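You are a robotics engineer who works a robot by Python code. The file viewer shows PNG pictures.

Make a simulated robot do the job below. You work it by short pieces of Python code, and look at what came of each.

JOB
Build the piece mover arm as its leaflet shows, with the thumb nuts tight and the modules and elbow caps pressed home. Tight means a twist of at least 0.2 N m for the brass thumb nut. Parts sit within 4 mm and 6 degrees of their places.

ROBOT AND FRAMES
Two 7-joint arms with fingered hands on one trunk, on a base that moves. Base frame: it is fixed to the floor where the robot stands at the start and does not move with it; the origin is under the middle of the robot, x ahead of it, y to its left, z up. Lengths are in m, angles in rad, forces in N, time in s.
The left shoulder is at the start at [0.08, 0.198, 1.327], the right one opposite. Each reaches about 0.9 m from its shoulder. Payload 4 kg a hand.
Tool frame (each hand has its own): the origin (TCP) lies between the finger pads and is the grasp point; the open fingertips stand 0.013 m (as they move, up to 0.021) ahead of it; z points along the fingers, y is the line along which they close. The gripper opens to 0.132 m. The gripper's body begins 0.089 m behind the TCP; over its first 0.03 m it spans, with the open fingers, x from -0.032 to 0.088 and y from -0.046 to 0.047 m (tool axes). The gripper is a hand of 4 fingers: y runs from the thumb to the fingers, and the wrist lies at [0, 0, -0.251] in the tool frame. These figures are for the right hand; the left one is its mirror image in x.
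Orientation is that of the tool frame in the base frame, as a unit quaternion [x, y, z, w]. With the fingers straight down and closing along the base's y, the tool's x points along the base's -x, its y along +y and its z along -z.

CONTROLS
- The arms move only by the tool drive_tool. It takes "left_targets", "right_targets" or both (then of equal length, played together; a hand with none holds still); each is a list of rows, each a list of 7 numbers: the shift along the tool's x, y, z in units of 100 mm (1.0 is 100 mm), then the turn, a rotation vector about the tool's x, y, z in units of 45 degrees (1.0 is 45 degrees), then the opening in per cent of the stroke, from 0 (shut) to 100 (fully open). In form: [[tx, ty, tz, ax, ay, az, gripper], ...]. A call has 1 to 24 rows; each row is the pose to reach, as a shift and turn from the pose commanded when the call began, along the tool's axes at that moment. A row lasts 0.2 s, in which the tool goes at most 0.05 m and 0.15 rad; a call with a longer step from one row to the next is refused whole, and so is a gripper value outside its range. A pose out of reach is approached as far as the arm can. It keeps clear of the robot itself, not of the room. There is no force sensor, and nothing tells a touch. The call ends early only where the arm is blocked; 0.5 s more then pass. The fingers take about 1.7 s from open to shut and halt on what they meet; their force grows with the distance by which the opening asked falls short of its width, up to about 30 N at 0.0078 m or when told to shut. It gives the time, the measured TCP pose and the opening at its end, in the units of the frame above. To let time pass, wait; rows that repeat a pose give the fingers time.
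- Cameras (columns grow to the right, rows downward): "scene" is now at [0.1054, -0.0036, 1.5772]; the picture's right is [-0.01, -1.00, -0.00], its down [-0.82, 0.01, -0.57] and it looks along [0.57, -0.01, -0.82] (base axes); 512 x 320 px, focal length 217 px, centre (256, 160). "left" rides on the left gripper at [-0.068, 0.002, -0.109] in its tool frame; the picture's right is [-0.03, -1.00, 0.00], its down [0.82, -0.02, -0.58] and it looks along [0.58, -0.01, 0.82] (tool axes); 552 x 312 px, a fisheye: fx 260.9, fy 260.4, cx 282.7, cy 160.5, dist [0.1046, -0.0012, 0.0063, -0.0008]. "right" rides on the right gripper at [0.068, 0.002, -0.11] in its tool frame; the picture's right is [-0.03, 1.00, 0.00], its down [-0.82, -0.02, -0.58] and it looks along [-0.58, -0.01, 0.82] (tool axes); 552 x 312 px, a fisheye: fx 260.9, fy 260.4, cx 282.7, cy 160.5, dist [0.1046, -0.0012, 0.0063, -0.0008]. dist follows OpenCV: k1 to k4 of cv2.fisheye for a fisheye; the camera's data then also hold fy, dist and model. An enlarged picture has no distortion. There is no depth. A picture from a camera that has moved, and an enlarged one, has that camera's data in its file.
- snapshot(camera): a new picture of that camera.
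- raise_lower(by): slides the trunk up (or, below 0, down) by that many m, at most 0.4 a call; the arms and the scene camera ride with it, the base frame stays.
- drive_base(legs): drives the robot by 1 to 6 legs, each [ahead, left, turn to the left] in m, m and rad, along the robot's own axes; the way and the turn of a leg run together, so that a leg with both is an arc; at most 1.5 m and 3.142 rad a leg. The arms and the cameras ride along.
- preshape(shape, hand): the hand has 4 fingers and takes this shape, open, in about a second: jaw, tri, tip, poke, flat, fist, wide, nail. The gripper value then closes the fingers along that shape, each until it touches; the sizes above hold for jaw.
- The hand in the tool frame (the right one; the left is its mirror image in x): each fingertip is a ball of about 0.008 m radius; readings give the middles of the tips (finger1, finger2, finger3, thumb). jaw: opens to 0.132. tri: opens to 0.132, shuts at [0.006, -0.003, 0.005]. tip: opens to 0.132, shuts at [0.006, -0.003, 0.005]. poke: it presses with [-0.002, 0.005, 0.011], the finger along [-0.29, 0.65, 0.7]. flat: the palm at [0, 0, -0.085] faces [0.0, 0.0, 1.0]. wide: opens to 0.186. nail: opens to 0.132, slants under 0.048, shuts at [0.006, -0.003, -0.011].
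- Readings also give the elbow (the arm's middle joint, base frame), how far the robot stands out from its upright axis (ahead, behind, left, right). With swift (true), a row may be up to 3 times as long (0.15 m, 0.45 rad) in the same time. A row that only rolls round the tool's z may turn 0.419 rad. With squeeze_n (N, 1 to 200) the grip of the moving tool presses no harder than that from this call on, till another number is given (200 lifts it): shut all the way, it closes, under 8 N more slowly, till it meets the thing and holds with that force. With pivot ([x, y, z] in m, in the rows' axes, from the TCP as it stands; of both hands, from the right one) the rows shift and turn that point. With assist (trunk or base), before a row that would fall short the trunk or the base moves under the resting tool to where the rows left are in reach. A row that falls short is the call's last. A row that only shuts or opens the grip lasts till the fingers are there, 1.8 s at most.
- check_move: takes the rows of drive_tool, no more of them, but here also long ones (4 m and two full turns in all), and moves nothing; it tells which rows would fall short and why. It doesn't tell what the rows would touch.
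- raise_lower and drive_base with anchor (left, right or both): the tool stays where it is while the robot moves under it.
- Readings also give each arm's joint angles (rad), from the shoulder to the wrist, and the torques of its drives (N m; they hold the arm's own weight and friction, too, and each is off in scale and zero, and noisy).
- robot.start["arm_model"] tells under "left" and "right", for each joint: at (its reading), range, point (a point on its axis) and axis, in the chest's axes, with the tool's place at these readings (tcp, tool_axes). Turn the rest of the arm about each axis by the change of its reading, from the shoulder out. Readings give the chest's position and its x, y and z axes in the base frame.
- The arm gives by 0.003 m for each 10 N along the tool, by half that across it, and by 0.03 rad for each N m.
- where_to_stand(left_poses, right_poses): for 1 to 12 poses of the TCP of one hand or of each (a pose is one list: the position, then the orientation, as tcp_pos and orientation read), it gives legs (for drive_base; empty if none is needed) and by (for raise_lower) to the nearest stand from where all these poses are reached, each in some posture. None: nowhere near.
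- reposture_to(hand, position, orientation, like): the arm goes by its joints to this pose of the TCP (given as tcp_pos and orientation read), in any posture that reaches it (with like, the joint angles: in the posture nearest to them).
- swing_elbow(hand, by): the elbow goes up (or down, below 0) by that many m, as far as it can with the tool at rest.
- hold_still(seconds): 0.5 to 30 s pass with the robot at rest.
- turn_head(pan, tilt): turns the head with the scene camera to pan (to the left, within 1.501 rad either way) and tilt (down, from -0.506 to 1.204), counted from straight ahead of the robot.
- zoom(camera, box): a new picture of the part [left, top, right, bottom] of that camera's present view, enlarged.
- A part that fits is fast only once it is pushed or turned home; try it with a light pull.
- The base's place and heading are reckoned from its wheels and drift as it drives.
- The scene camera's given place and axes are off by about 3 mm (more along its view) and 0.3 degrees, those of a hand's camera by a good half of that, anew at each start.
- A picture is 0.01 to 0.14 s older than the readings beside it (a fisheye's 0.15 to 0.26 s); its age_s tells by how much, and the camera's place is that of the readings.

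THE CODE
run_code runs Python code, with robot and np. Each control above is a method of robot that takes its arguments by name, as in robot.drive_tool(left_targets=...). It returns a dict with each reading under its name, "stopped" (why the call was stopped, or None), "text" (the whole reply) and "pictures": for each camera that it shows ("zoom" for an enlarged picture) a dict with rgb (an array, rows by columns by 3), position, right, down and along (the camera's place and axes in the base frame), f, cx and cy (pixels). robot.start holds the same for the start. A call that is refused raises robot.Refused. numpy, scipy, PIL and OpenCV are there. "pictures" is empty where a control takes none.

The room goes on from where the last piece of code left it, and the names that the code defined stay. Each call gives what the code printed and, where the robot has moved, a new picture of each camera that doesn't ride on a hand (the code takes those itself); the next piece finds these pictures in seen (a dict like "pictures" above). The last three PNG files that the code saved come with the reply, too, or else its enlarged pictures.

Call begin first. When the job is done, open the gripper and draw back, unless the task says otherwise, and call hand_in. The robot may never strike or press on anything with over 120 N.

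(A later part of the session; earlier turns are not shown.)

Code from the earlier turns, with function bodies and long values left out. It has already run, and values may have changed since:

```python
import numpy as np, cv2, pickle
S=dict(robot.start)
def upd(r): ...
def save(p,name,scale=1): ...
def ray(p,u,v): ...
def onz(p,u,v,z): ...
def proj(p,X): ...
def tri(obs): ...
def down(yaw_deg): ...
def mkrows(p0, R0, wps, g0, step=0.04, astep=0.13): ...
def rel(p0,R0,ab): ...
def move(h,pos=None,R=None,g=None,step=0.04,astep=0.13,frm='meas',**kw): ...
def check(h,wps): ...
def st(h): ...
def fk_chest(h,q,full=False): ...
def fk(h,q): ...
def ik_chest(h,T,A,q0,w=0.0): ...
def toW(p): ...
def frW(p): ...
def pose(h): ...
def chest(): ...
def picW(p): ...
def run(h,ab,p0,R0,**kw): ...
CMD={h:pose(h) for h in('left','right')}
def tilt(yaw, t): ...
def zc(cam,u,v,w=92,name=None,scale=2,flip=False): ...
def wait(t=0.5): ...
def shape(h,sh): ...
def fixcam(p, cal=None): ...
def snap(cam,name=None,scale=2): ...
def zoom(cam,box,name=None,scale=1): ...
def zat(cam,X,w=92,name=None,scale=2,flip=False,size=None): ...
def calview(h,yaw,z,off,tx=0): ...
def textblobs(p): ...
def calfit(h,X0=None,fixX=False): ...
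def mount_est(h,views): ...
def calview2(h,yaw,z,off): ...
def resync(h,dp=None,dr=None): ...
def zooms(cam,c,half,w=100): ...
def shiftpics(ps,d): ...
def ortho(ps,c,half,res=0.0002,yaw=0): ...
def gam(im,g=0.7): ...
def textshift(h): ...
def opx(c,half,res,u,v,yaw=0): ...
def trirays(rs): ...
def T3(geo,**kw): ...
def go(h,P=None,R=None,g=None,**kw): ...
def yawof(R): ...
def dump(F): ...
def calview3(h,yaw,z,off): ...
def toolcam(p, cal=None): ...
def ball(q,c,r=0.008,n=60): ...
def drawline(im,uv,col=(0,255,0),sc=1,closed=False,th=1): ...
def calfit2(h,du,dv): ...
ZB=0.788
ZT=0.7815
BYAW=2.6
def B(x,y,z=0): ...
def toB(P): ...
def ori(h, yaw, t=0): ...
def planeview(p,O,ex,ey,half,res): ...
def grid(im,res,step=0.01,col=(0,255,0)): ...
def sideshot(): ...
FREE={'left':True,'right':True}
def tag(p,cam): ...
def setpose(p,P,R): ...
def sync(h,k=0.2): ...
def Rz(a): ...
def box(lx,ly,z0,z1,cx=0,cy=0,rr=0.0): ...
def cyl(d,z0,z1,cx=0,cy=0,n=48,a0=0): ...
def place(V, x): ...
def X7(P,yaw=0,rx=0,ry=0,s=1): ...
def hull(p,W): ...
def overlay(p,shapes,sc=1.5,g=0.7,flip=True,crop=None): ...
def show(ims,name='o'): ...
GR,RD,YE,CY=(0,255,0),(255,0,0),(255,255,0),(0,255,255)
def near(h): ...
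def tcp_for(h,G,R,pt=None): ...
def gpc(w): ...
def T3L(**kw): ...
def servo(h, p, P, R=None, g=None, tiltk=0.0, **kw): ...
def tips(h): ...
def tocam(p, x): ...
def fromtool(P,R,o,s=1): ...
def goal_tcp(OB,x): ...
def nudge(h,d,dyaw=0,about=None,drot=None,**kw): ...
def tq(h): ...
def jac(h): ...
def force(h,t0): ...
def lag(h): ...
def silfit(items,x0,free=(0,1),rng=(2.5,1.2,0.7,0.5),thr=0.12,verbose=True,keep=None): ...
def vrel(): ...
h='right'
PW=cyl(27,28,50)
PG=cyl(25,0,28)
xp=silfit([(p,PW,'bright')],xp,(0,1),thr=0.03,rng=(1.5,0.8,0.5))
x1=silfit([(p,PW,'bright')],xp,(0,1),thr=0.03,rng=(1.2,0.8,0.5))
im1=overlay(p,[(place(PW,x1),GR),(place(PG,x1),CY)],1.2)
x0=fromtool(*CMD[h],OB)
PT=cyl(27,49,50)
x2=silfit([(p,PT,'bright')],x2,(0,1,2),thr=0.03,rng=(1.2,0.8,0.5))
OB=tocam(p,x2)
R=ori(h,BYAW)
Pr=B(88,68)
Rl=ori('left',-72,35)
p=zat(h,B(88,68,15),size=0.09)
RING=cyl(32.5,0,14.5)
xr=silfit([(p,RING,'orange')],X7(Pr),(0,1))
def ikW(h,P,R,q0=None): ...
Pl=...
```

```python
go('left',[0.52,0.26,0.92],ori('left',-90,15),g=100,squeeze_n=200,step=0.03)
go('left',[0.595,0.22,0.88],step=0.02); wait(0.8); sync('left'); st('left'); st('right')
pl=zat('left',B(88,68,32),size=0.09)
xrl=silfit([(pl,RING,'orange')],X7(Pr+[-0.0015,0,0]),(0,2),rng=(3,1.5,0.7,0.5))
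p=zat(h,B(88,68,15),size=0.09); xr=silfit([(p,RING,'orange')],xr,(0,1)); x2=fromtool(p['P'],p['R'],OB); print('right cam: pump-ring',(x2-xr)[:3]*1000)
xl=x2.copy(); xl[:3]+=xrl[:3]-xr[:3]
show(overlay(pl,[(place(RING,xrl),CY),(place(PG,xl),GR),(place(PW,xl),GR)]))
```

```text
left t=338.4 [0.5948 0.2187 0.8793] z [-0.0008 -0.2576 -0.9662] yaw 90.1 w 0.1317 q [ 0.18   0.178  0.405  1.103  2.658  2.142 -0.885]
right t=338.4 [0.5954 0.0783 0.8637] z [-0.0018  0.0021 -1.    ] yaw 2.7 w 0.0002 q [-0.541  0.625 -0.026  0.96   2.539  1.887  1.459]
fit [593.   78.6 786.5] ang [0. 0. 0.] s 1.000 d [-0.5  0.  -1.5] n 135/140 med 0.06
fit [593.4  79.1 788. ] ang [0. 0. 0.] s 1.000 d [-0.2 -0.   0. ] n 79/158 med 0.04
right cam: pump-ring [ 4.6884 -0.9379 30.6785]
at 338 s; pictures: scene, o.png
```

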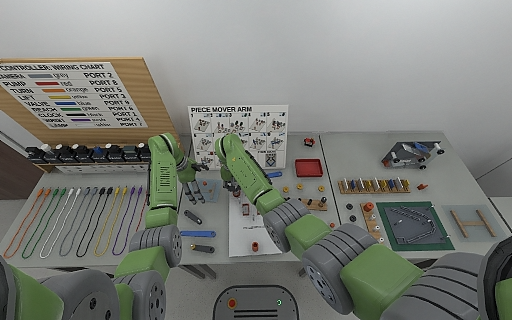

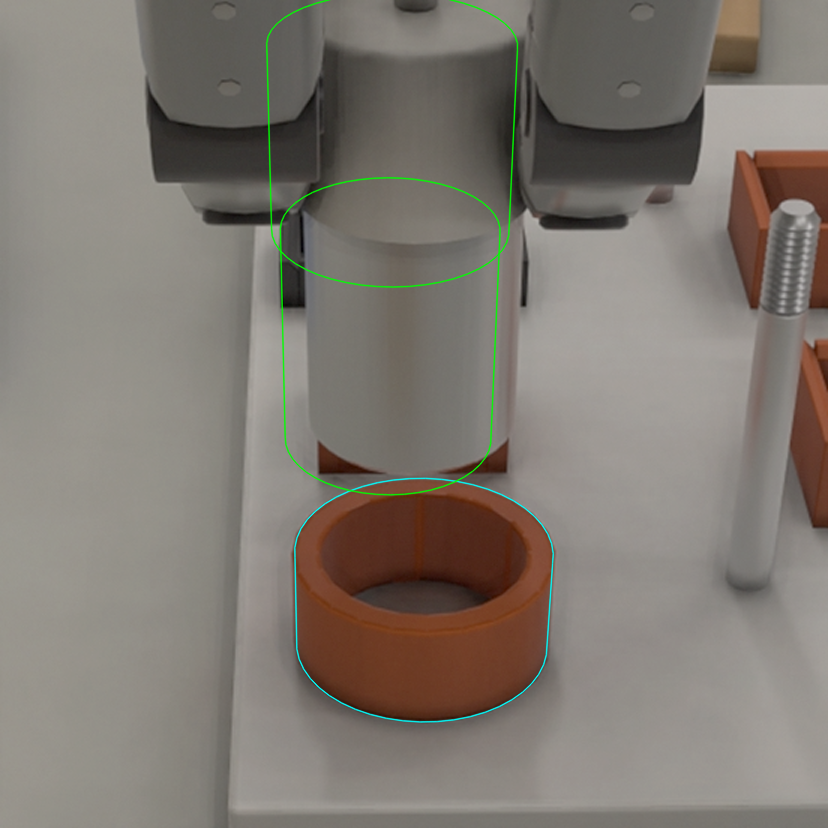

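```python
OB=(np.array([0.0,-0.0004,0.0415]),OB[1])
nudge(h,[-0.0016,0.0007,-0.017],step=0.006); wait(0.6); st(h)
def both(cl,cr,sl=0.07,sr=0.08):
    return zat('left',cl,size=sl),zat('right',cr,size=sr)
pl,p=both(B(88,68,25),B(88,68,35))
xrl=silfit([(pl,RING,'orange')],xrl,(0,2)); xr=silfit([(p,RING,'orange')],xr,(0,1)); x2=fromtool(p['P'],p['R'],OB); print('right cam: pump-ring',(x2-xr)[:3]*1000)
PG=cyl(24.4,0,30); PW=cyl(26.3,30,50)
xl=x2.copy(); xl[:3]+=xrl[:3]-xr[:3]
show([overlay(pl,[(place(RING,xrl),CY),(place(PG,xl),GR)],1.3),overlay(p,[(place(RING,xr),CY),(place(PW,x2),GR)],1.3)])
```

```text
right t=340.0 [0.5945 0.0772 0.8449] z [-0.0018  0.0021 -1.    ] yaw 2.7 w 0.0002 q [-0.541  0.648 -0.059  0.906  2.581  1.799  1.503]
fit [593.3  78.6 786.4] ang [0. 0. 0.] s 1.000 d [ 0.3  0.  -0.1] n 96/140 med 0.10
fit [594.1  79.3 788. ] ang [0. 0. 0.] s 1.000 d [0.7 0.2 0. ] n 54/158 med 0.04
right cam: pump-ring [ 0.1549 -1.5144 15.7515]
at 340 s; pictures: scene, o.png
```

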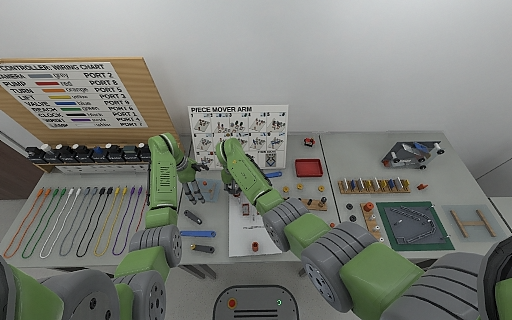

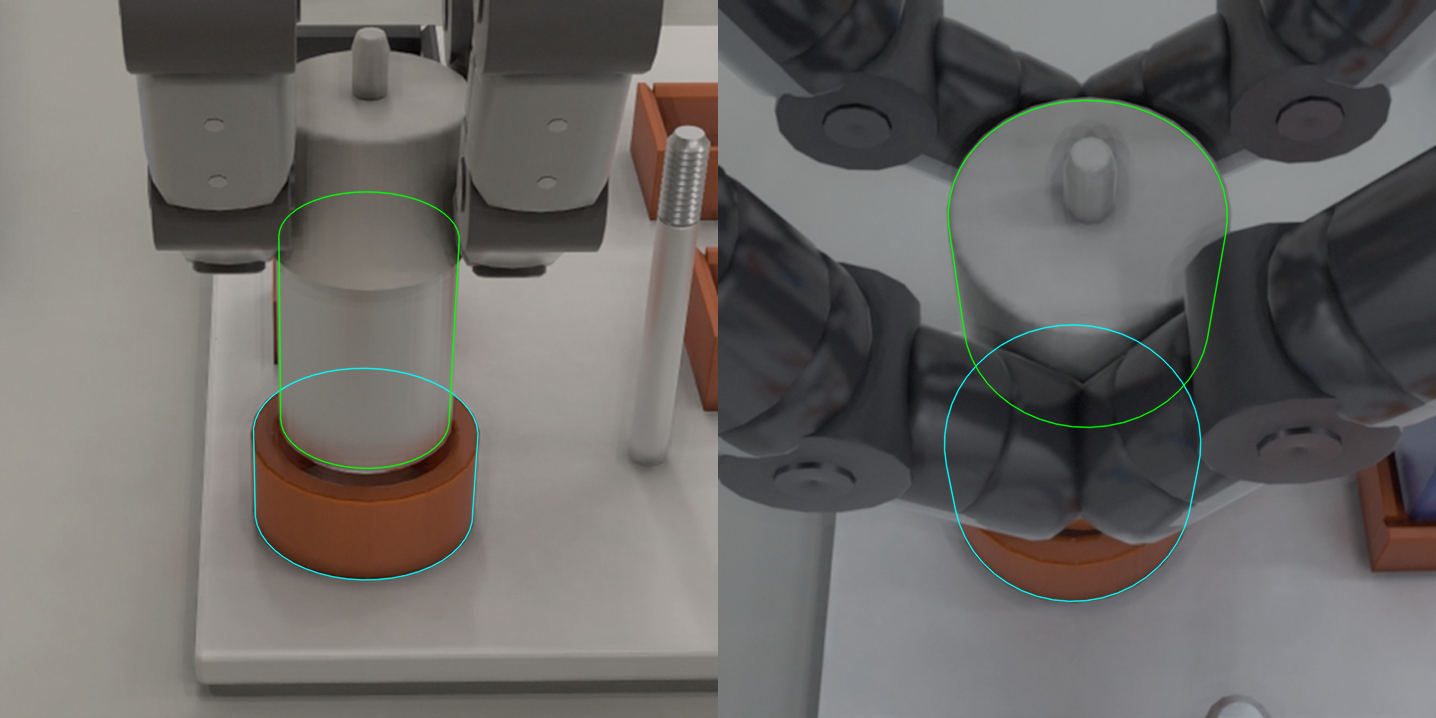

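```python
t0=tq(h)
nudge(h,[0,0.0017,0]); wait()
p=zat(h,B(88,68,35),size=0.08); xr=silfit([(p,RING,'orange')],xr,(0,1)); x2=fromtool(p['P'],p['R'],OB); print('right cam: pump-ring',(x2-xr)[:3]*1000)
FREE[h]=False
def descend(h,steps,fmax=8,t0=None,step=0.002):
    t0=tq(h) if t0 is None else t0
    for dz in steps:
        nudge(h,[0,0,dz],step=step); wait(); F=force(h,t0)
        print('z %.1f'%((pose(h)[0][2]-ZB)*1000),'lag',lag(h).round(1),'F',F.round(1))
        if F[2]<-fmax: break
descend(h,[-0.004,-0.004,-0.004,-0.003,-0.003,-0.003],t0=t0)
pl=zat('left',B(88,68,25),size=0.07); xrl=silfit([(pl,RING,'orange')],xrl,(0,2))
show(overlay(pl,[(place(RING,xrl),CY),(place(PW,xrl),GR)],1.3))
```

```text
fit [594.   79.7 788. ] ang [0. 0. 0.] s 1.000 d [-0.1  0.4  0. ] n 55/158 med 0.04
right cam: pump-ring [ 0.4528  0.6845 15.6517]
z 53.2 lag [ 1.2 -2.  -1. ] F [ 0.1  0.1 -0.3]
z 48.3 lag [ 1.5 -0.6 -1.9] F [0.1 0.1 0.1]
z 45.1 lag [ 0.3 -2.5 -1.1] F [-0.   0.   0.1]
z 43.6 lag [-0.3 -2.6  0.4] F [-1.   0.4 -2.5]
z 42.0 lag [ 0.2 -1.4  1.8] F [ 1.1  0.8 -6.7]
z 40.2 lag [ 0.8 -0.8  3. ] F [ 1.  -0.  -7.2]
fit [593.4  78.6 786.7] ang [0. 0. 0.] s 1.000 d [0.  0.  0.3] n 103/140 med 0.06
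at 349 s; pictures: scene, o.png
```

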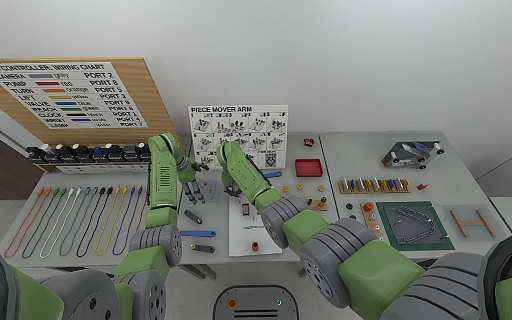

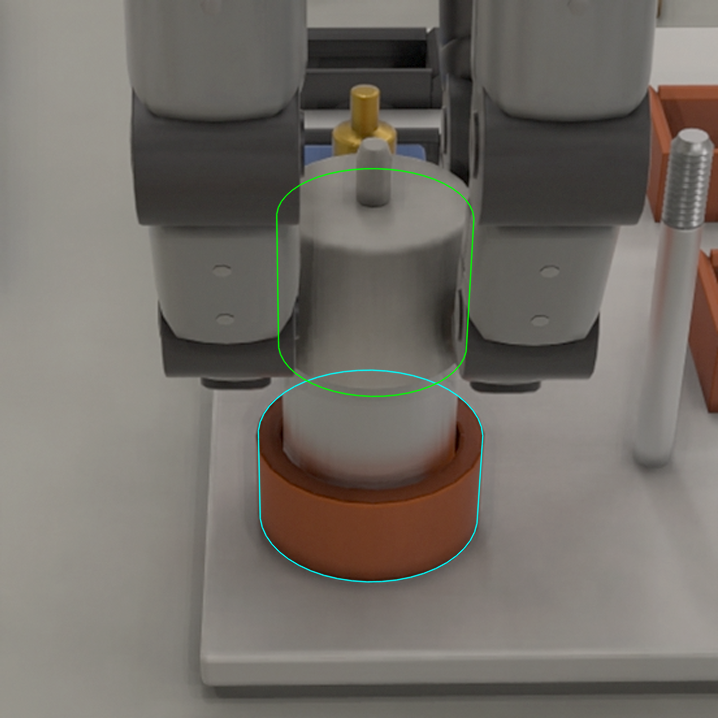

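```python
nudge(h,[0,0,0.003]); go(h,g=gpc(0.026)); wait()
nudge(h,[0,0,0.04],step=0.012); wait(); FREE[h]=True; sync(h)
pl=zat('left',B(88,68,25),size=0.07); xrl=silfit([(pl,RING,'orange')],xrl,(0,2))
show(overlay(pl,[(place(RING,xrl),CY),(place(PW,xrl),GR)],1.3))
go(h,[0.58,0.06,0.92]); 
# hover over green module 1
xg1=X7([0.4677,-0.1715,ZT-0.001],5.4); xg2=X7([0.4641,-0.2109,ZT-0.001],17.6)
R=ori(h,xg1[3]); go(h,[xg1[0],xg1[1],0.92],R,step=0.03); go('left',[0.55,0.25,0.90])
go(h,[xg1[0]-0.005,xg1[1],ZT+0.06],R,g=gpc(0.03),step=0.02); wait(0.6); sync(h,0.3); st(h)
p=zat(h,xg1[:3]+[0,-0.018,0.012],size=0.1)
GB=box(30,14,0,20,rr=0.6)
show(overlay(p,[(place(GB,xg1),GR),(place(GB,xg2),GR)],1.6),'o2')
```

```text
fit [593.2  78.6 786.4] ang [0. 0. 0.] s 1.000 d [-0.2  0.  -0.3] n 98/140 med 0.09
right t=360.4 [ 0.4617 -0.1761  0.8417] z [-0.0019  0.0021 -1.    ] yaw 5.2 w 0.0302 q [-0.063 -0.182  0.232  1.682  2.396  2.15   0.794]
at 360 s; pictures: scene, o.png, o2.png
```

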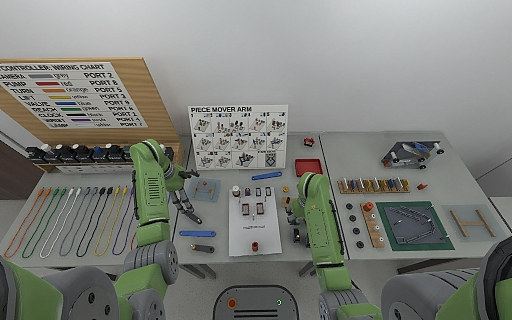

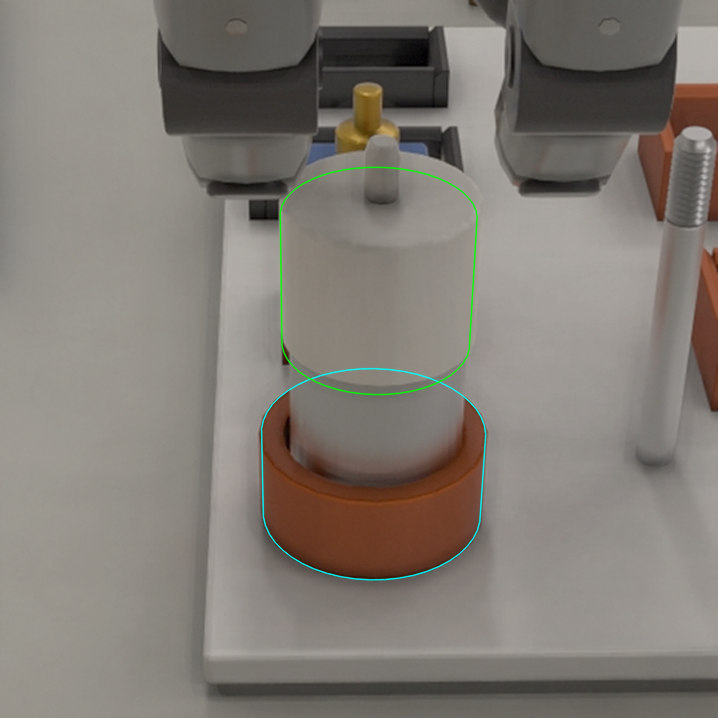

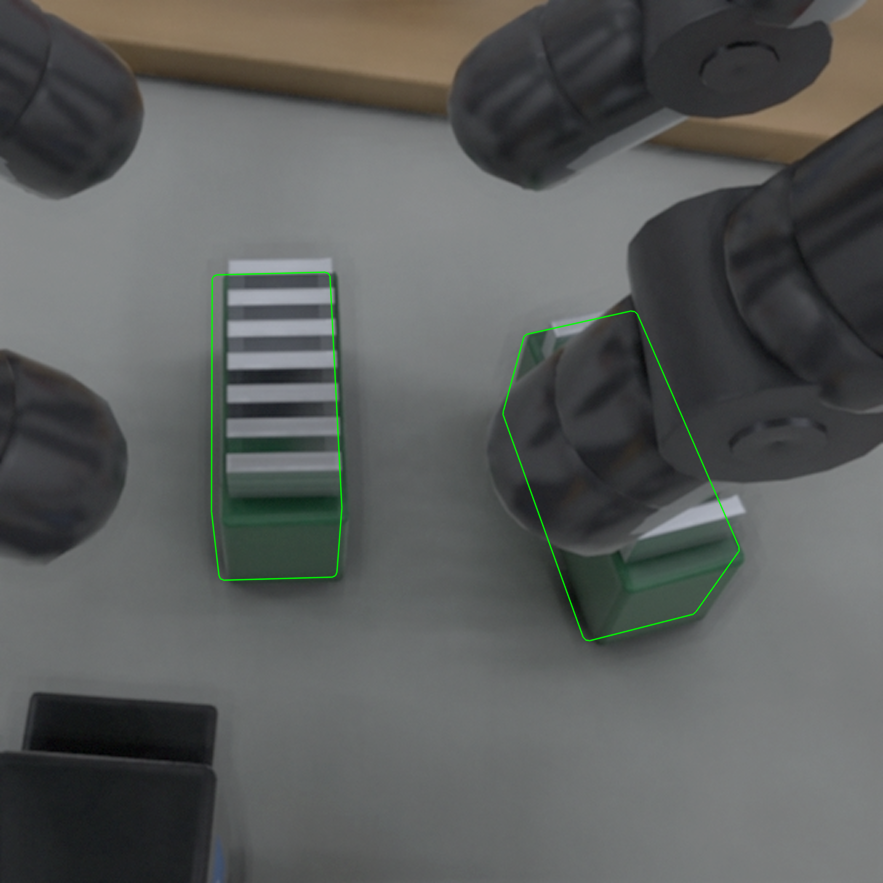

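```python
sync(h,0.7)
xg1=silfit([(p,GB,'green')],xg1,(0,1,3),keep=lambda v:v[0]<12)
R=ori(h,xg2[3],20)
def gpt(x,v): return place(np.array([v])/1000,np.r_[x[:6],1])[0]
go(h,tcp_for(h,gpt(xg2,[-7,0,16.5+35]),R),R,g=gpc(0.03),step=0.02); wait(0.6); sync(h,0.4); st(h)
p=zat(h,xg2[:3]+[0,0.01,0.012],size=0.085)
xg2=silfit([(p,GB,'green')],xg2,(0,1,3),keep=lambda v:v[0]<12); silfit([(p,GB,'green')],xg2,(0,1,2,3),keep=lambda v:v[0]<12)
FN=box(28,12,20,26)
show(overlay(p,[(place(GB,xg2),GR),(place(FN,xg2),YE)],1.5))
```

```text
fit [ 467.3 -172.5  780.5] ang [5. 0. 0.] s 1.000 d [-0.4 -1.   0. ] n 95/104 med 0.10
right t=362.3 [ 0.4725 -0.2067  0.8426] z [ 0.3297  0.0978 -0.939 ] yaw 17.6 w 0.0303 q [ 0.148 -0.356  0.157  1.878  2.806  1.627  0.621]
fit [ 464.1 -212.1  780.5] ang [17.1  0.   0. ] s 1.000 d [-0.  -1.2  0. ] n 84/116 med 0.13
fit [ 465.7 -211.6  777.4] ang [17.8  0.   0. ] s 1.000 d [ 1.6  0.5 -3.1] n 95/116 med 0.05
at 362 s; pictures: scene, o.png
```

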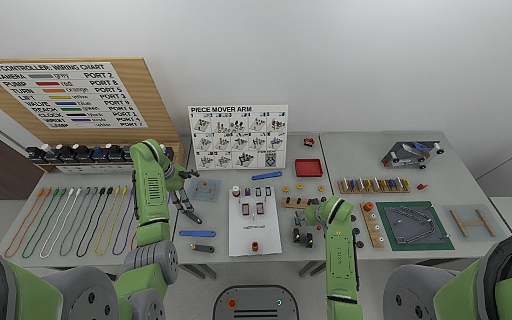

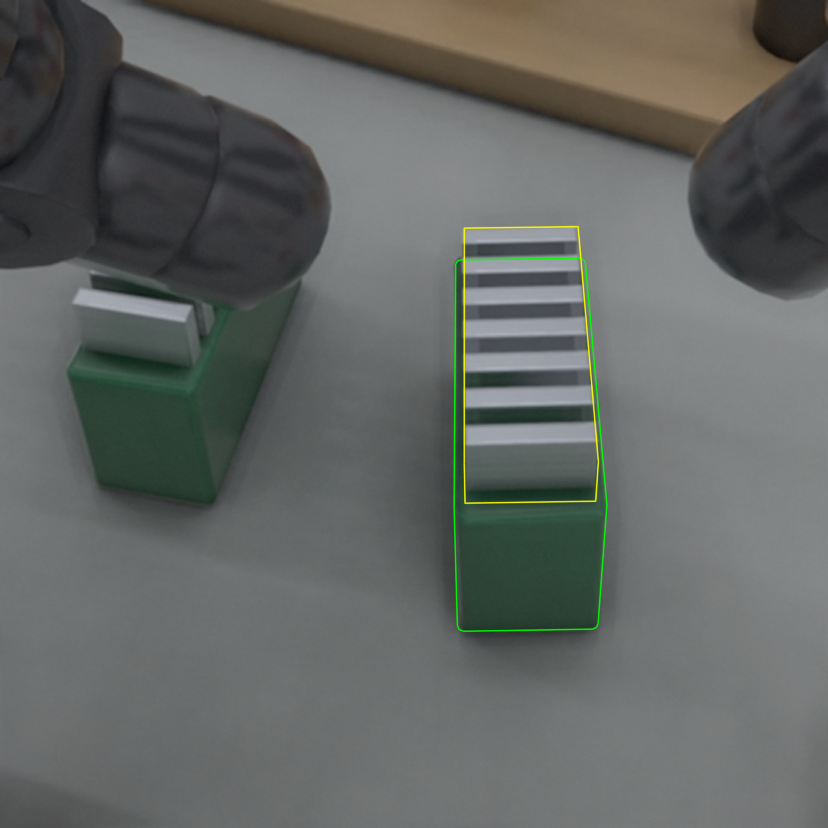

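```python
GB=box(30,13.6,0,20,rr=0.6)
xg2=silfit([(p,GB,'green')],xg2,(0,1,3),keep=lambda v:v[0]<12)
R=ori(h,xg2[3],20); G=gpt(xg2,[-7,0,16.5])
go(h,g=gpc(0.0195)); wait()
servo(h,p,tcp_for(h,G+[0,0,0.012],R),R,step=0.01); wait(0.6)
p=zat(h,xg2[:3]+[0,0.0,0.012],size=0.085); xg2=silfit([(p,GB,'green')],xg2,(0,1,3),keep=lambda v:v[0]<12); G=gpt(xg2,[-7,0,16.5]); print('err',(tcp_for(h,G,R)-p['P'])*1000)
t0=tq(h); servo(h,p,tcp_for(h,G,R),R,step=0.005); wait(0.6); st(h); print(force(h,t0),tips(h))
p=zat(h,xg2[:3]+[0,0.01,0.012],size=0.095); xg2=silfit([(p,GB,'green')],xg2,(0,1,3),keep=lambda v:v[0]<12); G=gpt(xg2,[-7,0,16.5]); print('err',(tcp_for(h,G,R)-p['P'])*1000)
show(overlay(p,[(place(GB,xg2),GR),(place(GB,xg1),YE)],1.5))
```

```text
fit [ 464.  -212.   780.5] ang [18.  0.  0.] s 1.000 d [-0.   0.1  0. ] n 96/115 med 0.05
fit [ 464.6 -211.2  780.5] ang [18.  0.  0.] s 1.000 d [0.6 0.8 0. ] n 95/111 med 0.05
err [  0.8346   0.2846 -11.7248]
right t=367.1 [ 0.4724 -0.2088  0.809 ] z [ 0.3253  0.103  -0.94  ] yaw 18.1 w 0.0201 q [ 0.159 -0.325  0.112  1.801  2.859  1.517  0.63 ]
[-0.1429 -0.046   0.2894] [[18.3, 18.3, 4.4], [-17.7, 18.3, 4.5], [-18.4, -17.6, 5.5], [18.8, -18.4, 5.4]]
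fit [ 463.6 -212.5  780.5] ang [18.2  0.   0. ] s 1.000 d [-1.  -1.3  0. ] n 91/107 med 0.07
err [-1.1784 -0.4035 -0.9042]
at 367 s; pictures: scene, o.png
```

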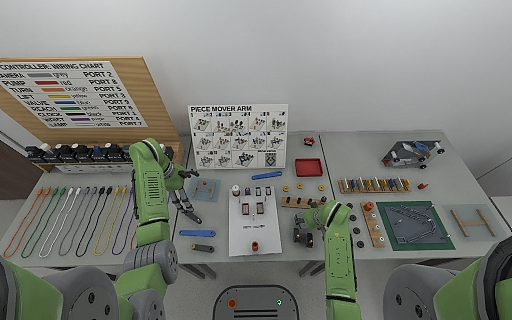

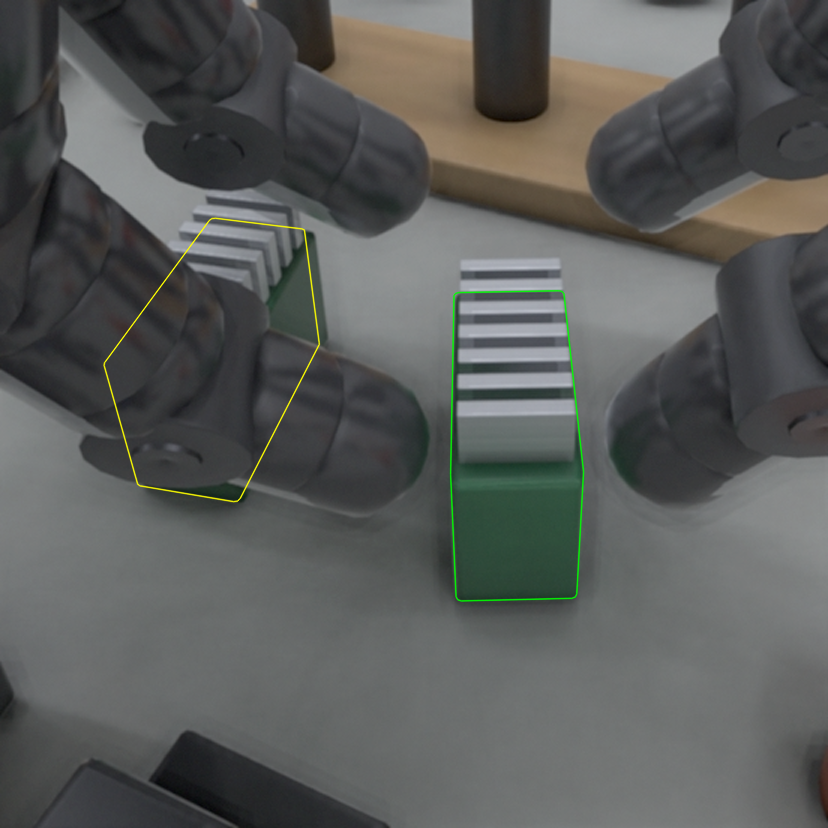

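```python
go(h,g=0,squeeze_n=25); wait(); print(tips(h))
KG=lambda v:v[0]<12
p=zat(h,xg2[:3]+[0,0.0,0.012],size=0.06); x1=silfit([(p,GB,'green')],xg2,(0,1,3),keep=KG); OB=tocam(p,x1); print(OB[0]*1000)
im1=overlay(p,[(place(GB,x1),GR),(place(FN,x1),YE)],1.2)
nudge(h,[0,0,0.035],step=0.008); wait(0.6)
x0=fromtool(*CMD[h],OB); p=zat(h,x0[:3]+[0,0,0.012],size=0.06); x2=fromtool(p['P'],p['R'],OB)
show([im1,overlay(p,[(place(GB,x2),GR),(place(FN,x2),YE)],1.2)])
P,R=goal_tcp(OB,X7(B(88,-72,0),BYAW)); print(P,ikW(h,P,R)); P,R=goal_tcp(OB,X7(B(88,-28,0),BYAW)); print(P,ikW(h,P,R))
```

```text
[[18.5, 10.9, 4.3], [-17.2, 3.9, 4.3], [-18.3, -5.1, 4.2], [18.2, -12.7, 4.4]]
fit [ 464.2 -214.   780.5] ang [17.5  0.   0. ] s 1.000 d [ 0.6 -1.5  0. ] n 69/107 med 0.04
[18.4099 -1.4702 23.3532]
[ 0.6106 -0.0592  0.8162] (array([-0.3243,  0.171 ,  0.051 ,  1.3561,  2.6174,  1.4759,  1.4286]), np.float64(8.766772974519121e-06))
[ 0.6086 -0.0152  0.8162] (array([-0.4251,  0.2245,  0.0364,  1.3022,  2.5843,  1.4715,  1.5378]), np.float64(1.0143611576679511e-05))
at 371 s; pictures: scene, o.png
```

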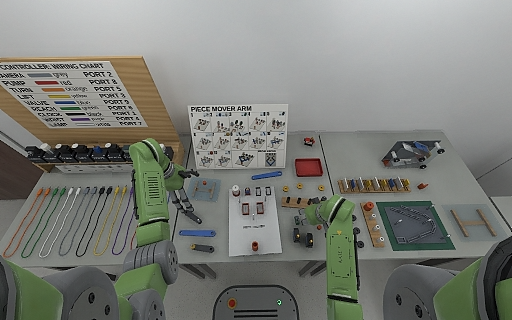

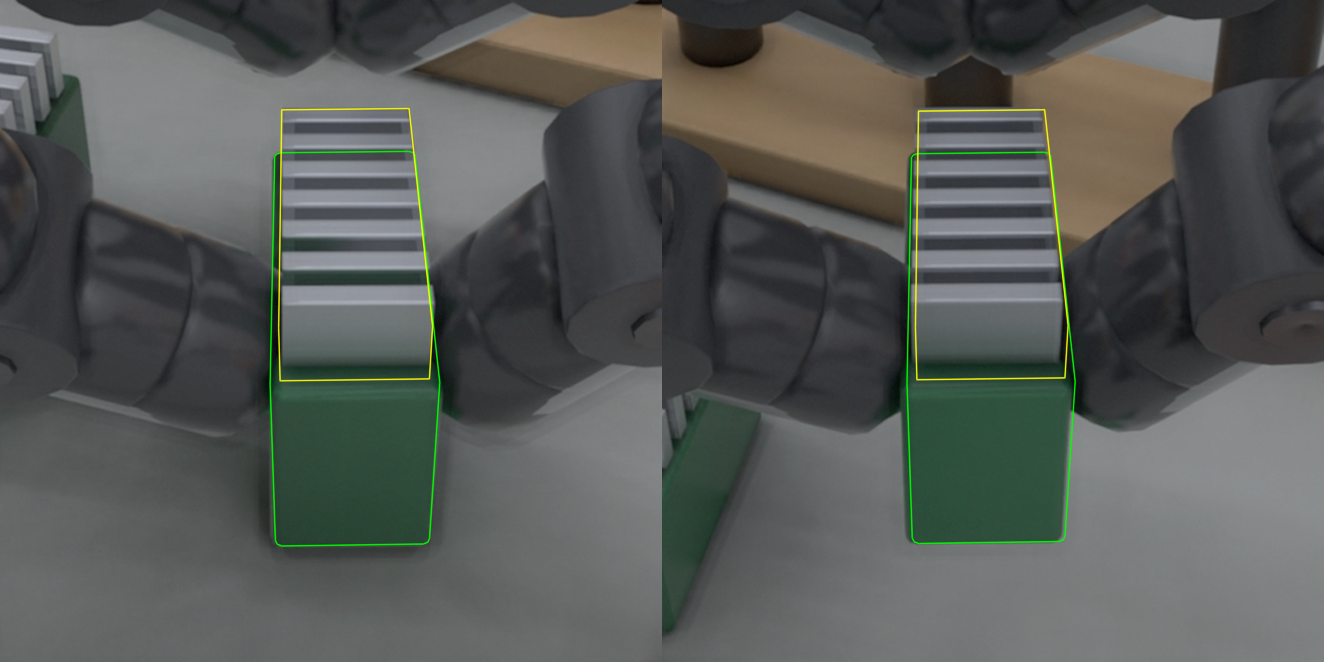

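```python
x2=silfit([(p,GB,'green')],x2,(0,1,3,4),keep=KG,rng=(0.8,0.5,0.4)); OB=tocam(p,x2)
nudge(h,[0,0,0.06],step=0.02)
P,R=goal_tcp(OB,X7(B(88,-72,30),BYAW))
go(h,[P[0],P[1],0.905],R,step=0.03); wait(); sync(h,0.4)
go(h,P,R,step=0.015); wait(0.6); sync(h,0.3); st(h)
go('left',[0.585,0.12,0.895],ori('left',-90+BYAW,15),step=0.02); wait(0.6); sync('left'); st('left')
GS=box(37,20.5,0,8)
pl,p=both(B(88,-72,20),B(88,-72,18),0.075,0.075)
xs=silfit([(p,GS,'dark')],X7(B(88,-72),BYAW),(0,1,3)); xsl=silfit([(pl,GS,'dark')],X7(B(88,-72),BYAW),(0,2))
x2=fromtool(p['P'],p['R'],OB); xl=x2.copy(); xl[:3]+=xsl[:3]-xs[:3]; print((x2-xs)*[1000,1000,1000,1,1,1,1])
show([overlay(pl,[(place(GS,xsl),CY),(place(GB,xl),GR)],1.3),overlay(p,[(place(GS,xs),CY),(place(GB,x2),GR)],1.3)])
```

```text
fit [ 464.1 -213.2  814.6] ang [17.1 -0.1  0. ] s 1.000 d [-0.1  0.3  0. ] n 66/107 med 0.04
right t=376.2 [ 0.61   -0.0584  0.846 ] z [ 0.3428  0.0219 -0.9391] yaw 3.9 w 0.0075 q [-0.332  0.124  0.119  1.435  2.576  1.592  1.368]
left t=378.8 [0.5848 0.1212 0.8964] z [ 0.015  -0.2542 -0.967 ] yaw 92.6 w 0.1317 q [-0.035  0.096  0.44   1.236  2.649  2.162 -0.627]
fit [600.4 -61.5 788. ] ang [2.5 0.  0. ] s 1.000 d [-1.  -0.3  0. ] n 80/155 med 0.05
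fit [600.1 -61.2 787.2] ang [2.6 0.  0. ] s 1.000 d [-1.2  0.  -0.8] n 115/139 med 0.03
[ 0.9008  1.1547 29.9643  0.4124  0.0981 -0.1656  0.    ]
at 379 s; pictures: scene, o.png
```

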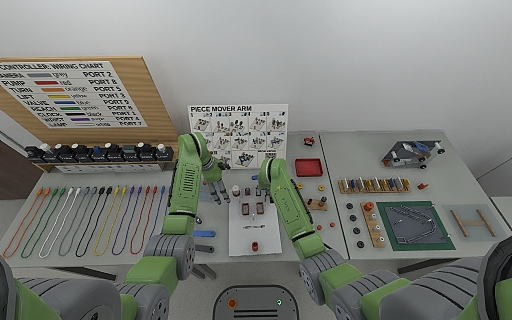

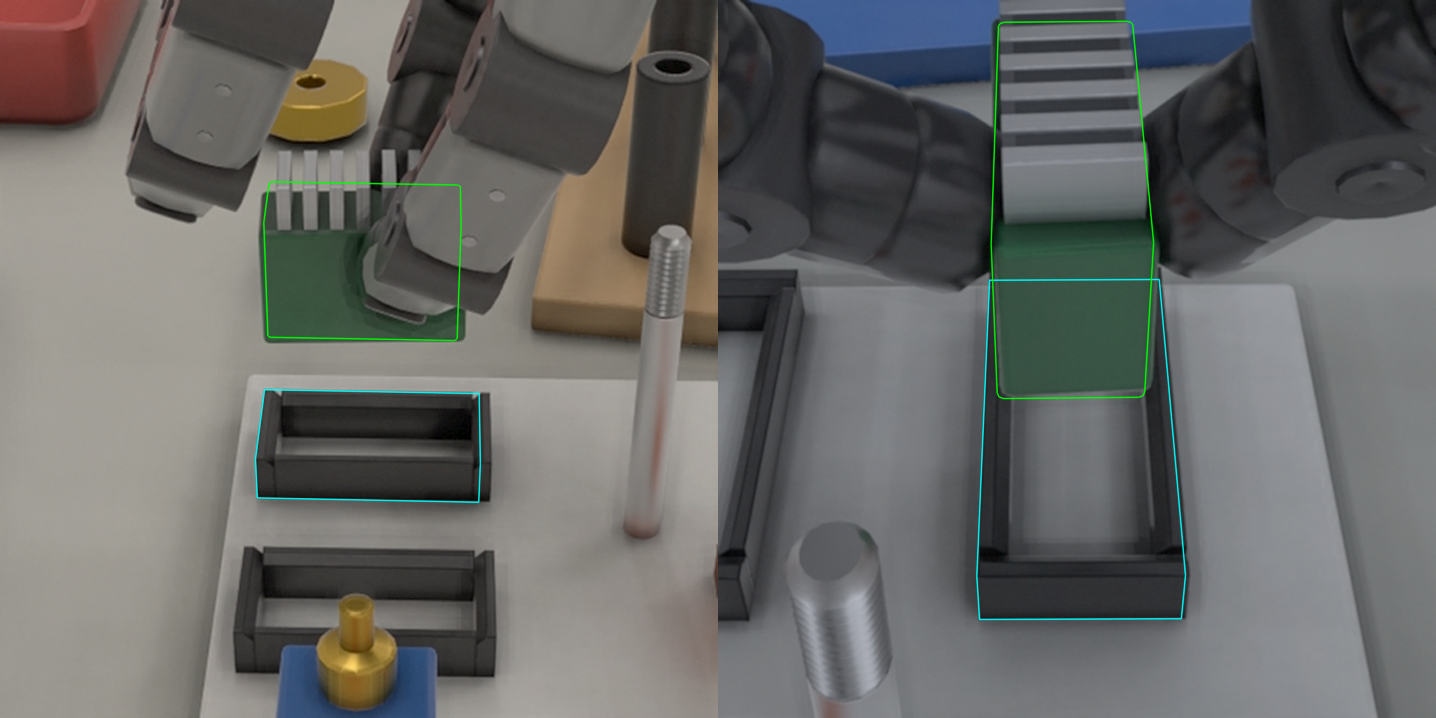

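```python
GS=box(38.6,20.6,0,8); GB=box(32,13.8,0,20,rr=0.6)
def relfit(pl,p,SM,scol,xs0,OM,ocol,x0,keepl=None,keepr=None,ofl=(0,2,5),ofr=(0,1,3),verbose=True,rng=(1.5,0.8,0.5)):
    # fit target in each camera, shift the left picture so both agree, then fit the part in both
    xs=silfit([(p,SM,scol)],xs0,(0,1,3),verbose=verbose); xsl=silfit([(pl,SM,scol)],xs,(0,2),verbose=verbose)
    pl2=shiftpics([pl],xs[:3]-xsl[:3])[0]
    xo=silfit([(pl2,OM,ocol,1,keepl),(p,OM,ocol,1,keepr)],x0,(0,1,2,3,4,5),rng=rng,verbose=verbose)
    print('part-target',((xo-xs)*[1000,1000,1000,1,1,1,0])[:6].round(1))
    return xs,xo,pl2
KL=lambda v:v[2]<17
xs,x2,pl2=relfit(pl,p,GS,'dark',X7(B(88,-72),BYAW),GB,'green',x2,KL,KG); OB=tocam(p,x2); print(OB[0]*1000)
nudge(h,xs[:3]+[0,0,0.0105]-x2[:3],xs[3]-x2[3],about=x2[:3],drot=-0.7*x2[4:6],step=0.006); wait(0.6)
pl,p=both(B(88,-72,14),B(88,-72,14),0.07,0.065)
xs,x2,pl2=relfit(pl,p,GS,'dark',xs,GB,'green',fromtool(p['P'],p['R'],OB),KL,KG,rng=(1,0.6,0.4))
show([overlay(pl2,[(place(GS,xs),CY),(place(GB,x2),GR)],1.3),overlay(p,[(place(GS,xs),CY),(place(GB,x2),GR)],1.3)])
```

```text
fit [601.2 -61.6 788. ] ang [2.5 0.  0. ] s 1.000 d [-0.2 -0.3  0. ] n 102/159 med 0.08
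fit [599.1 -61.6 787. ] ang [2.5 0.  0. ] s 1.000 d [-2.1  0.  -1. ] n 133/143 med 0.05
fit [602.9 -60.4 817.7] ang [ 4.7 -0.5  0.4] s 1.000 d [ 1.6 -0.  -0.2] n 135/190 med 0.06
part-target [ 1.7  1.2 29.7  2.2 -0.5  0.4]
[16.975  -1.3238 24.1425]
fit [601.4 -61.7 788. ] ang [2.4 0.  0. ] s 1.000 d [ 0.2 -0.2  0. ] n 90/150 med 0.10
fit [599.1 -61.7 786.6] ang [2.4 0.  0. ] s 1.000 d [-2.3  0.  -1.4] n 87/143 med 0.07
fit [600.7 -62.3 798.7] ang [0.4 0.7 1.5] s 1.000 d [-1.4 -0.1  0.4] n 121/198 med 0.07
part-target [-0.6 -0.5 10.7 -2.1  0.7  1.5]
at 381 s; pictures: scene, o.png
```

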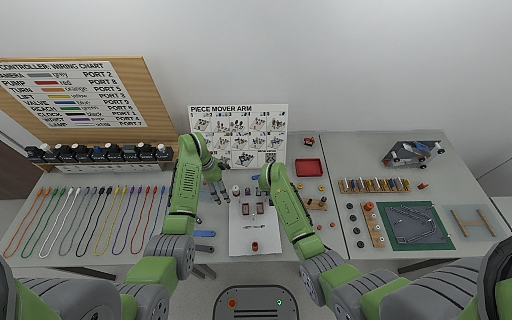

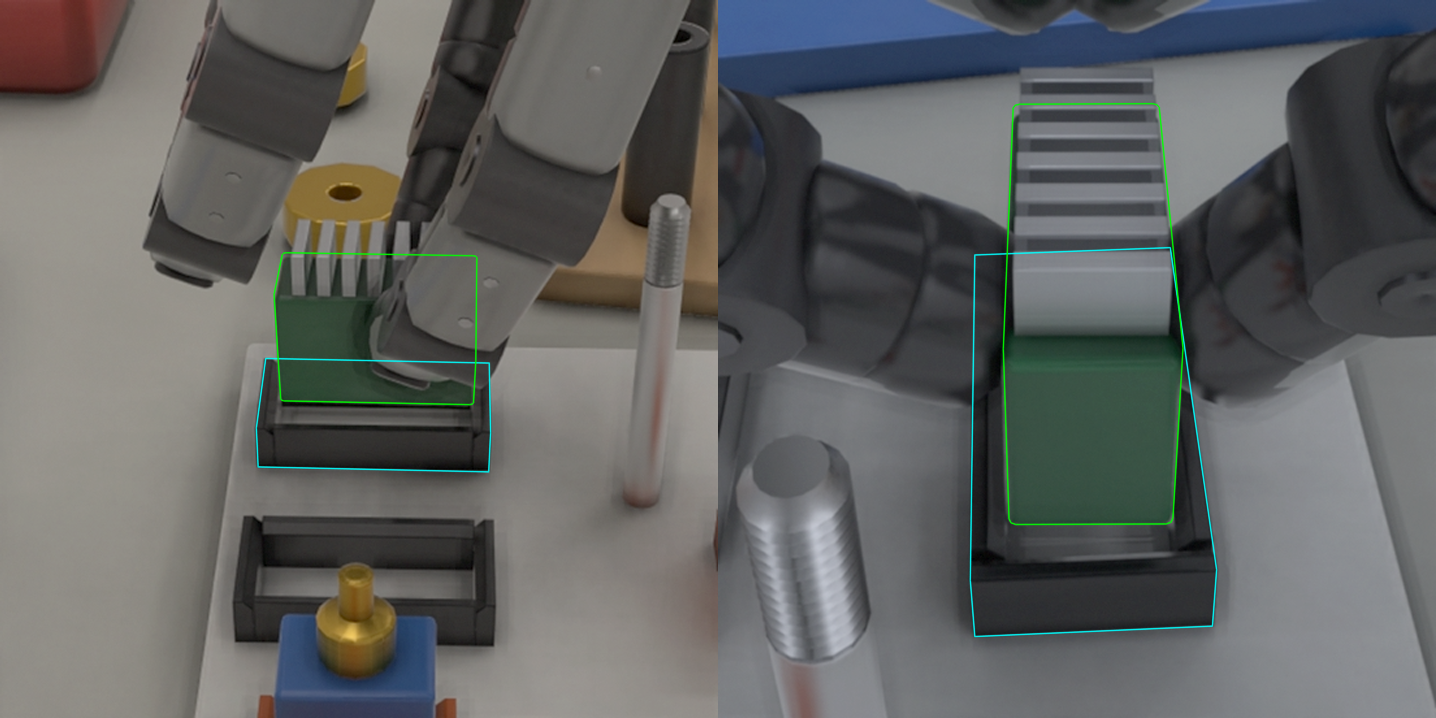

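```python
OB=tocam(p,x2)
nudge(h,[0.0005,0.0004,-0.001],2.3,about=x2[:3],drot=(0,-0.6)); wait(0.6)
pl,p=both(B(88,-72,14),B(88,-72,14),0.07,0.065)
xs,x2,pl2=relfit(pl,p,GS,'dark',xs,GB,'green',fromtool(p['P'],p['R'],OB),KL,KG,rng=(1,0.6,0.4),verbose=False)
d=xs[:3]-x2[:3]; t0=tq(h); FREE[h]=False
if np.hypot(d[0],d[1])>0.0007: nudge(h,[0.7*d[0],0.7*d[1],0])
def gcheck(by):
    global pl,p,xs,x2,pl2
    pl,p=both(B(88,by,14),B(88,by,14),0.07,0.065)
    x0=fromtool(p['P'],p['R'],OB)
    xs=silfit([(p,GS,'dark')],xs,(0,1),verbose=False); xsl=silfit([(pl,GS,'dark')],xs,(0,2),verbose=False); pl2=shiftpics([pl],xs[:3]-xsl[:3])[0]
    print('  predicted part-target',((x0-xs)[:3]*1000).round(1)); x2=x0
descend(h,[-0.003,-0.003,-0.002,-0.002,-0.002,-0.002],fmax=6,t0=t0); gcheck(-72)
show([overlay(pl2,[(place(GS,xs),CY),(place(GB,xs),YE),(place(FN,xs),YE)],1.3),overlay(p,[(place(GS,xs),CY),(place(GB,xs),YE)],1.3)])
```

```text
part-target [-0.4 -0.2 10.1  0.3  0.7  0.6]
z 36.7 lag [0.6 1.1 1.6] F [-1.1 -1.4 -1.4]
z 33.9 lag [-1.2  0.6  1.8] F [ 0.4  0.5 -3.9]
z 32.7 lag [-1.5  0.3  2.6] F [ 0.8  0.6 -5.1]
z 30.7 lag [-1.9  1.2  2.6] F [ 1.1 -0.6 -5.8]
z 29.9 lag [-2.   0.3  3.8] F [ 2.6  0.9 -7.6]
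  predicted part-target [-1.9 -0.1  2.1]
at 387 s; pictures: scene, o.png
```

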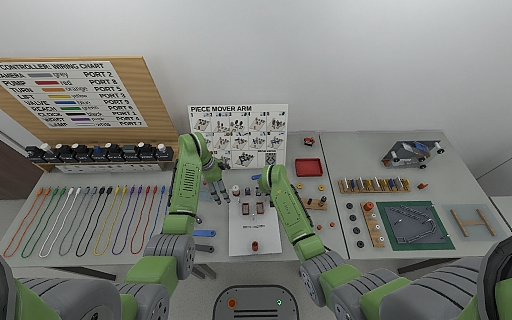

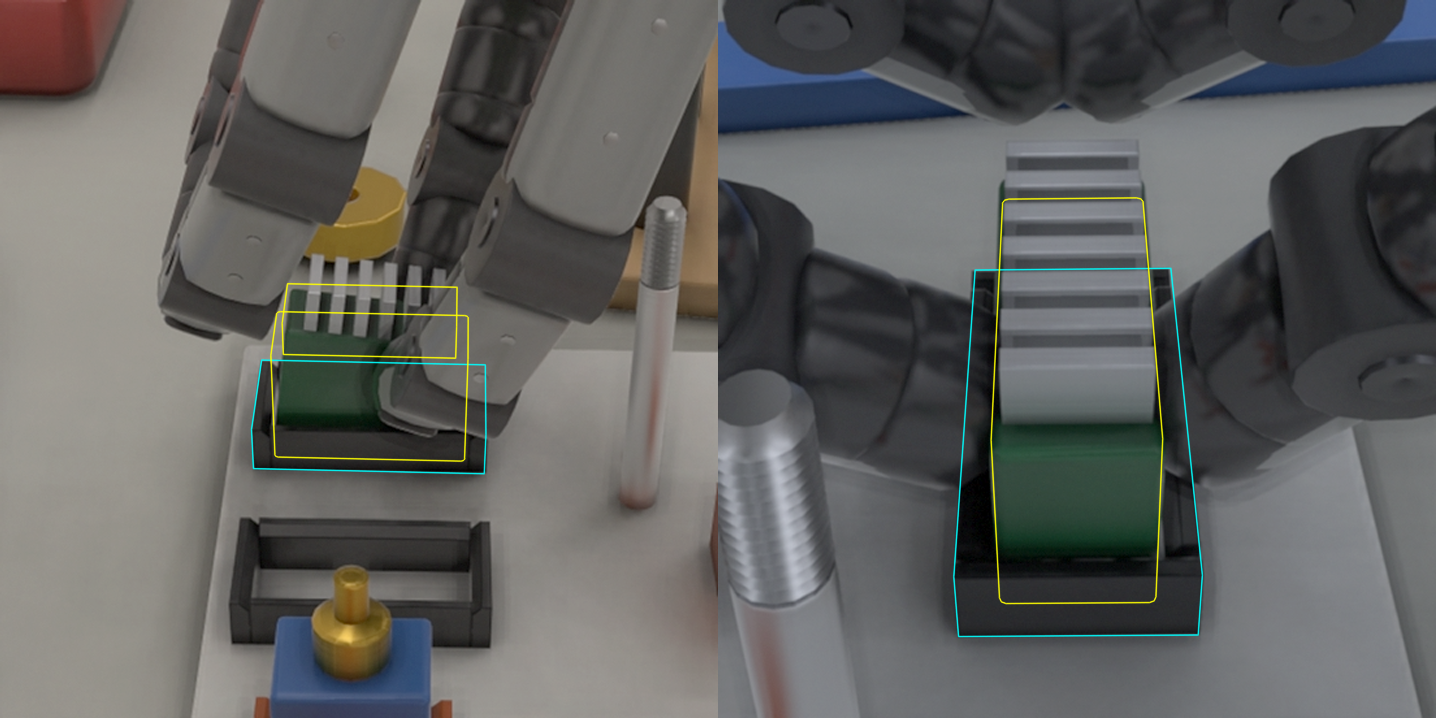

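```python
nudge(h,[0,0,0.003]); go(h,g=gpc(0.021)); wait()
nudge(h,[0,0,0.035],step=0.01); wait(); FREE[h]=True; sync(h,0.3)
R=ori(h,BYAW,0)
go(h,tcp_for(h,xs[:3]+Rz(BYAW).apply([0.004,0,0.060]),R),R,g=0,squeeze_n=30,step=0.01); wait(1.0); sync(h,0.3); print(tips(h))
pl,p=both(B(88,-72,22),B(88,-72,14),0.075,0.075)
xs=silfit([(p,GS,'dark')],xs,(0,1)); xsl=silfit([(pl,GS,'dark')],xs,(0,2)); pl2=shiftpics([pl],xs[:3]-xsl[:3])[0]
def tipshapes(q,p,h):
    return [(ball(q,p['P']+p['R'].apply(np.array(t))),RD) for t in S[h+'_fingertips']]
show([overlay(pl2,[(place(GS,xs),CY),(place(GB,xs),YE),(place(FN,xs),YE)]+tipshapes(pl2,p,h),1.3),overlay(p,[(place(GS,xs),CY),(place(GB,xs),YE)],1.3)])
```

```text
[[17.4, 5.1, 5.1], [-18.1, 3.6, 3.8], [-17.6, -5.2, 4.3], [18.7, -3.7, 4.3]]
fit [602.6 -61.  788. ] ang [2.1 0.  0. ] s 1.000 d [2.  0.2 0. ] n 115/165 med 0.10
fit [600.3 -61.  787.1] ang [2.1 0.  0. ] s 1.000 d [-2.3  0.  -0.9] n 90/143 med 0.08
at 393 s; pictures: scene, o.png
```

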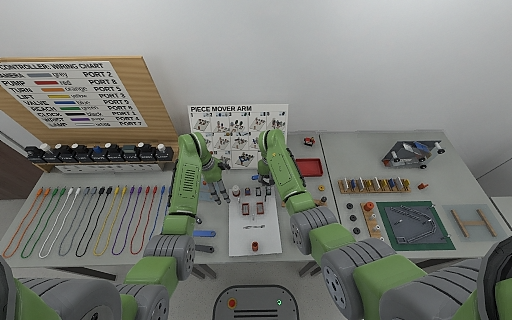

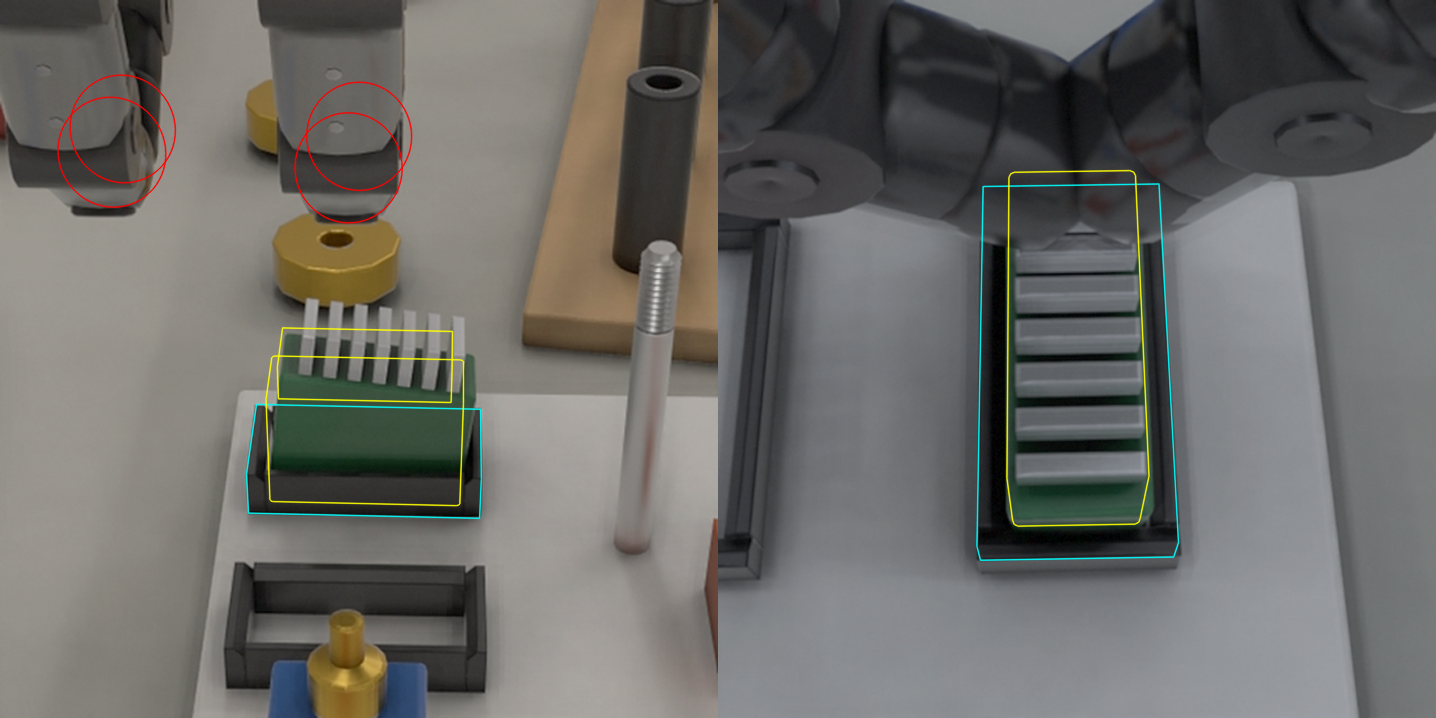

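```python
t0=tq(h); FREE[h]=False
nudge(h,[-0.001,0,-0.016],step=0.005); wait()
descend(h,[-0.003]*3,fmax=28,t0=t0)
def lshot(by,z=20):
    pl=zat('left',B(88,by,z),size=0.07); xsl=silfit([(pl,GS,'dark')],xs,(0,2),verbose=False)
    return overlay(pl,[(place(GS,xsl),CY),(place(GB,xsl),YE),(place(FN,xsl),YE)],1.2)
im1=lshot(-72)
descend(h,[-0.003]*6,fmax=28,t0=t0); print(tips(h))
show([im1,lshot(-72)])
```

```text
z 46.2 lag [ 0.4 -1.2 -0.1] F [-0.2 -0.3  0. ]
z 45.0 lag [1.  0.3 1.7] F [-0.7 -0.9 -2.5]
z 41.5 lag [1.6 1.6 1.2] F [-1.2 -0.4 -4. ]
z 41.9 lag [2.1 1.3 4.6] F [-1.1  0.1 -5.9]
z 40.8 lag [1.9 0.2 6.5] F [  1.    0.8 -11.1]
z 40.6 lag [2.  0.2 9.3] F [  2.4   1.6 -15.4]
z 40.4 lag [ 2.1  0.2 12.1] F [  4.6   2.4 -21.1]
z 40.9 lag [ 2.7  1.3 15.6] F [  6.9   4.7 -27.4]
z 40.8 lag [ 2.6  1.4 18.5] F [  7.    5.7 -30.8]
[[17.7, 5.6, 4.2], [-18.1, 3.6, 3.8], [-17.6, -5.2, 4.3], [18.7, -3.7, 4.3]]
at 405 s; pictures: scene, o.png
```

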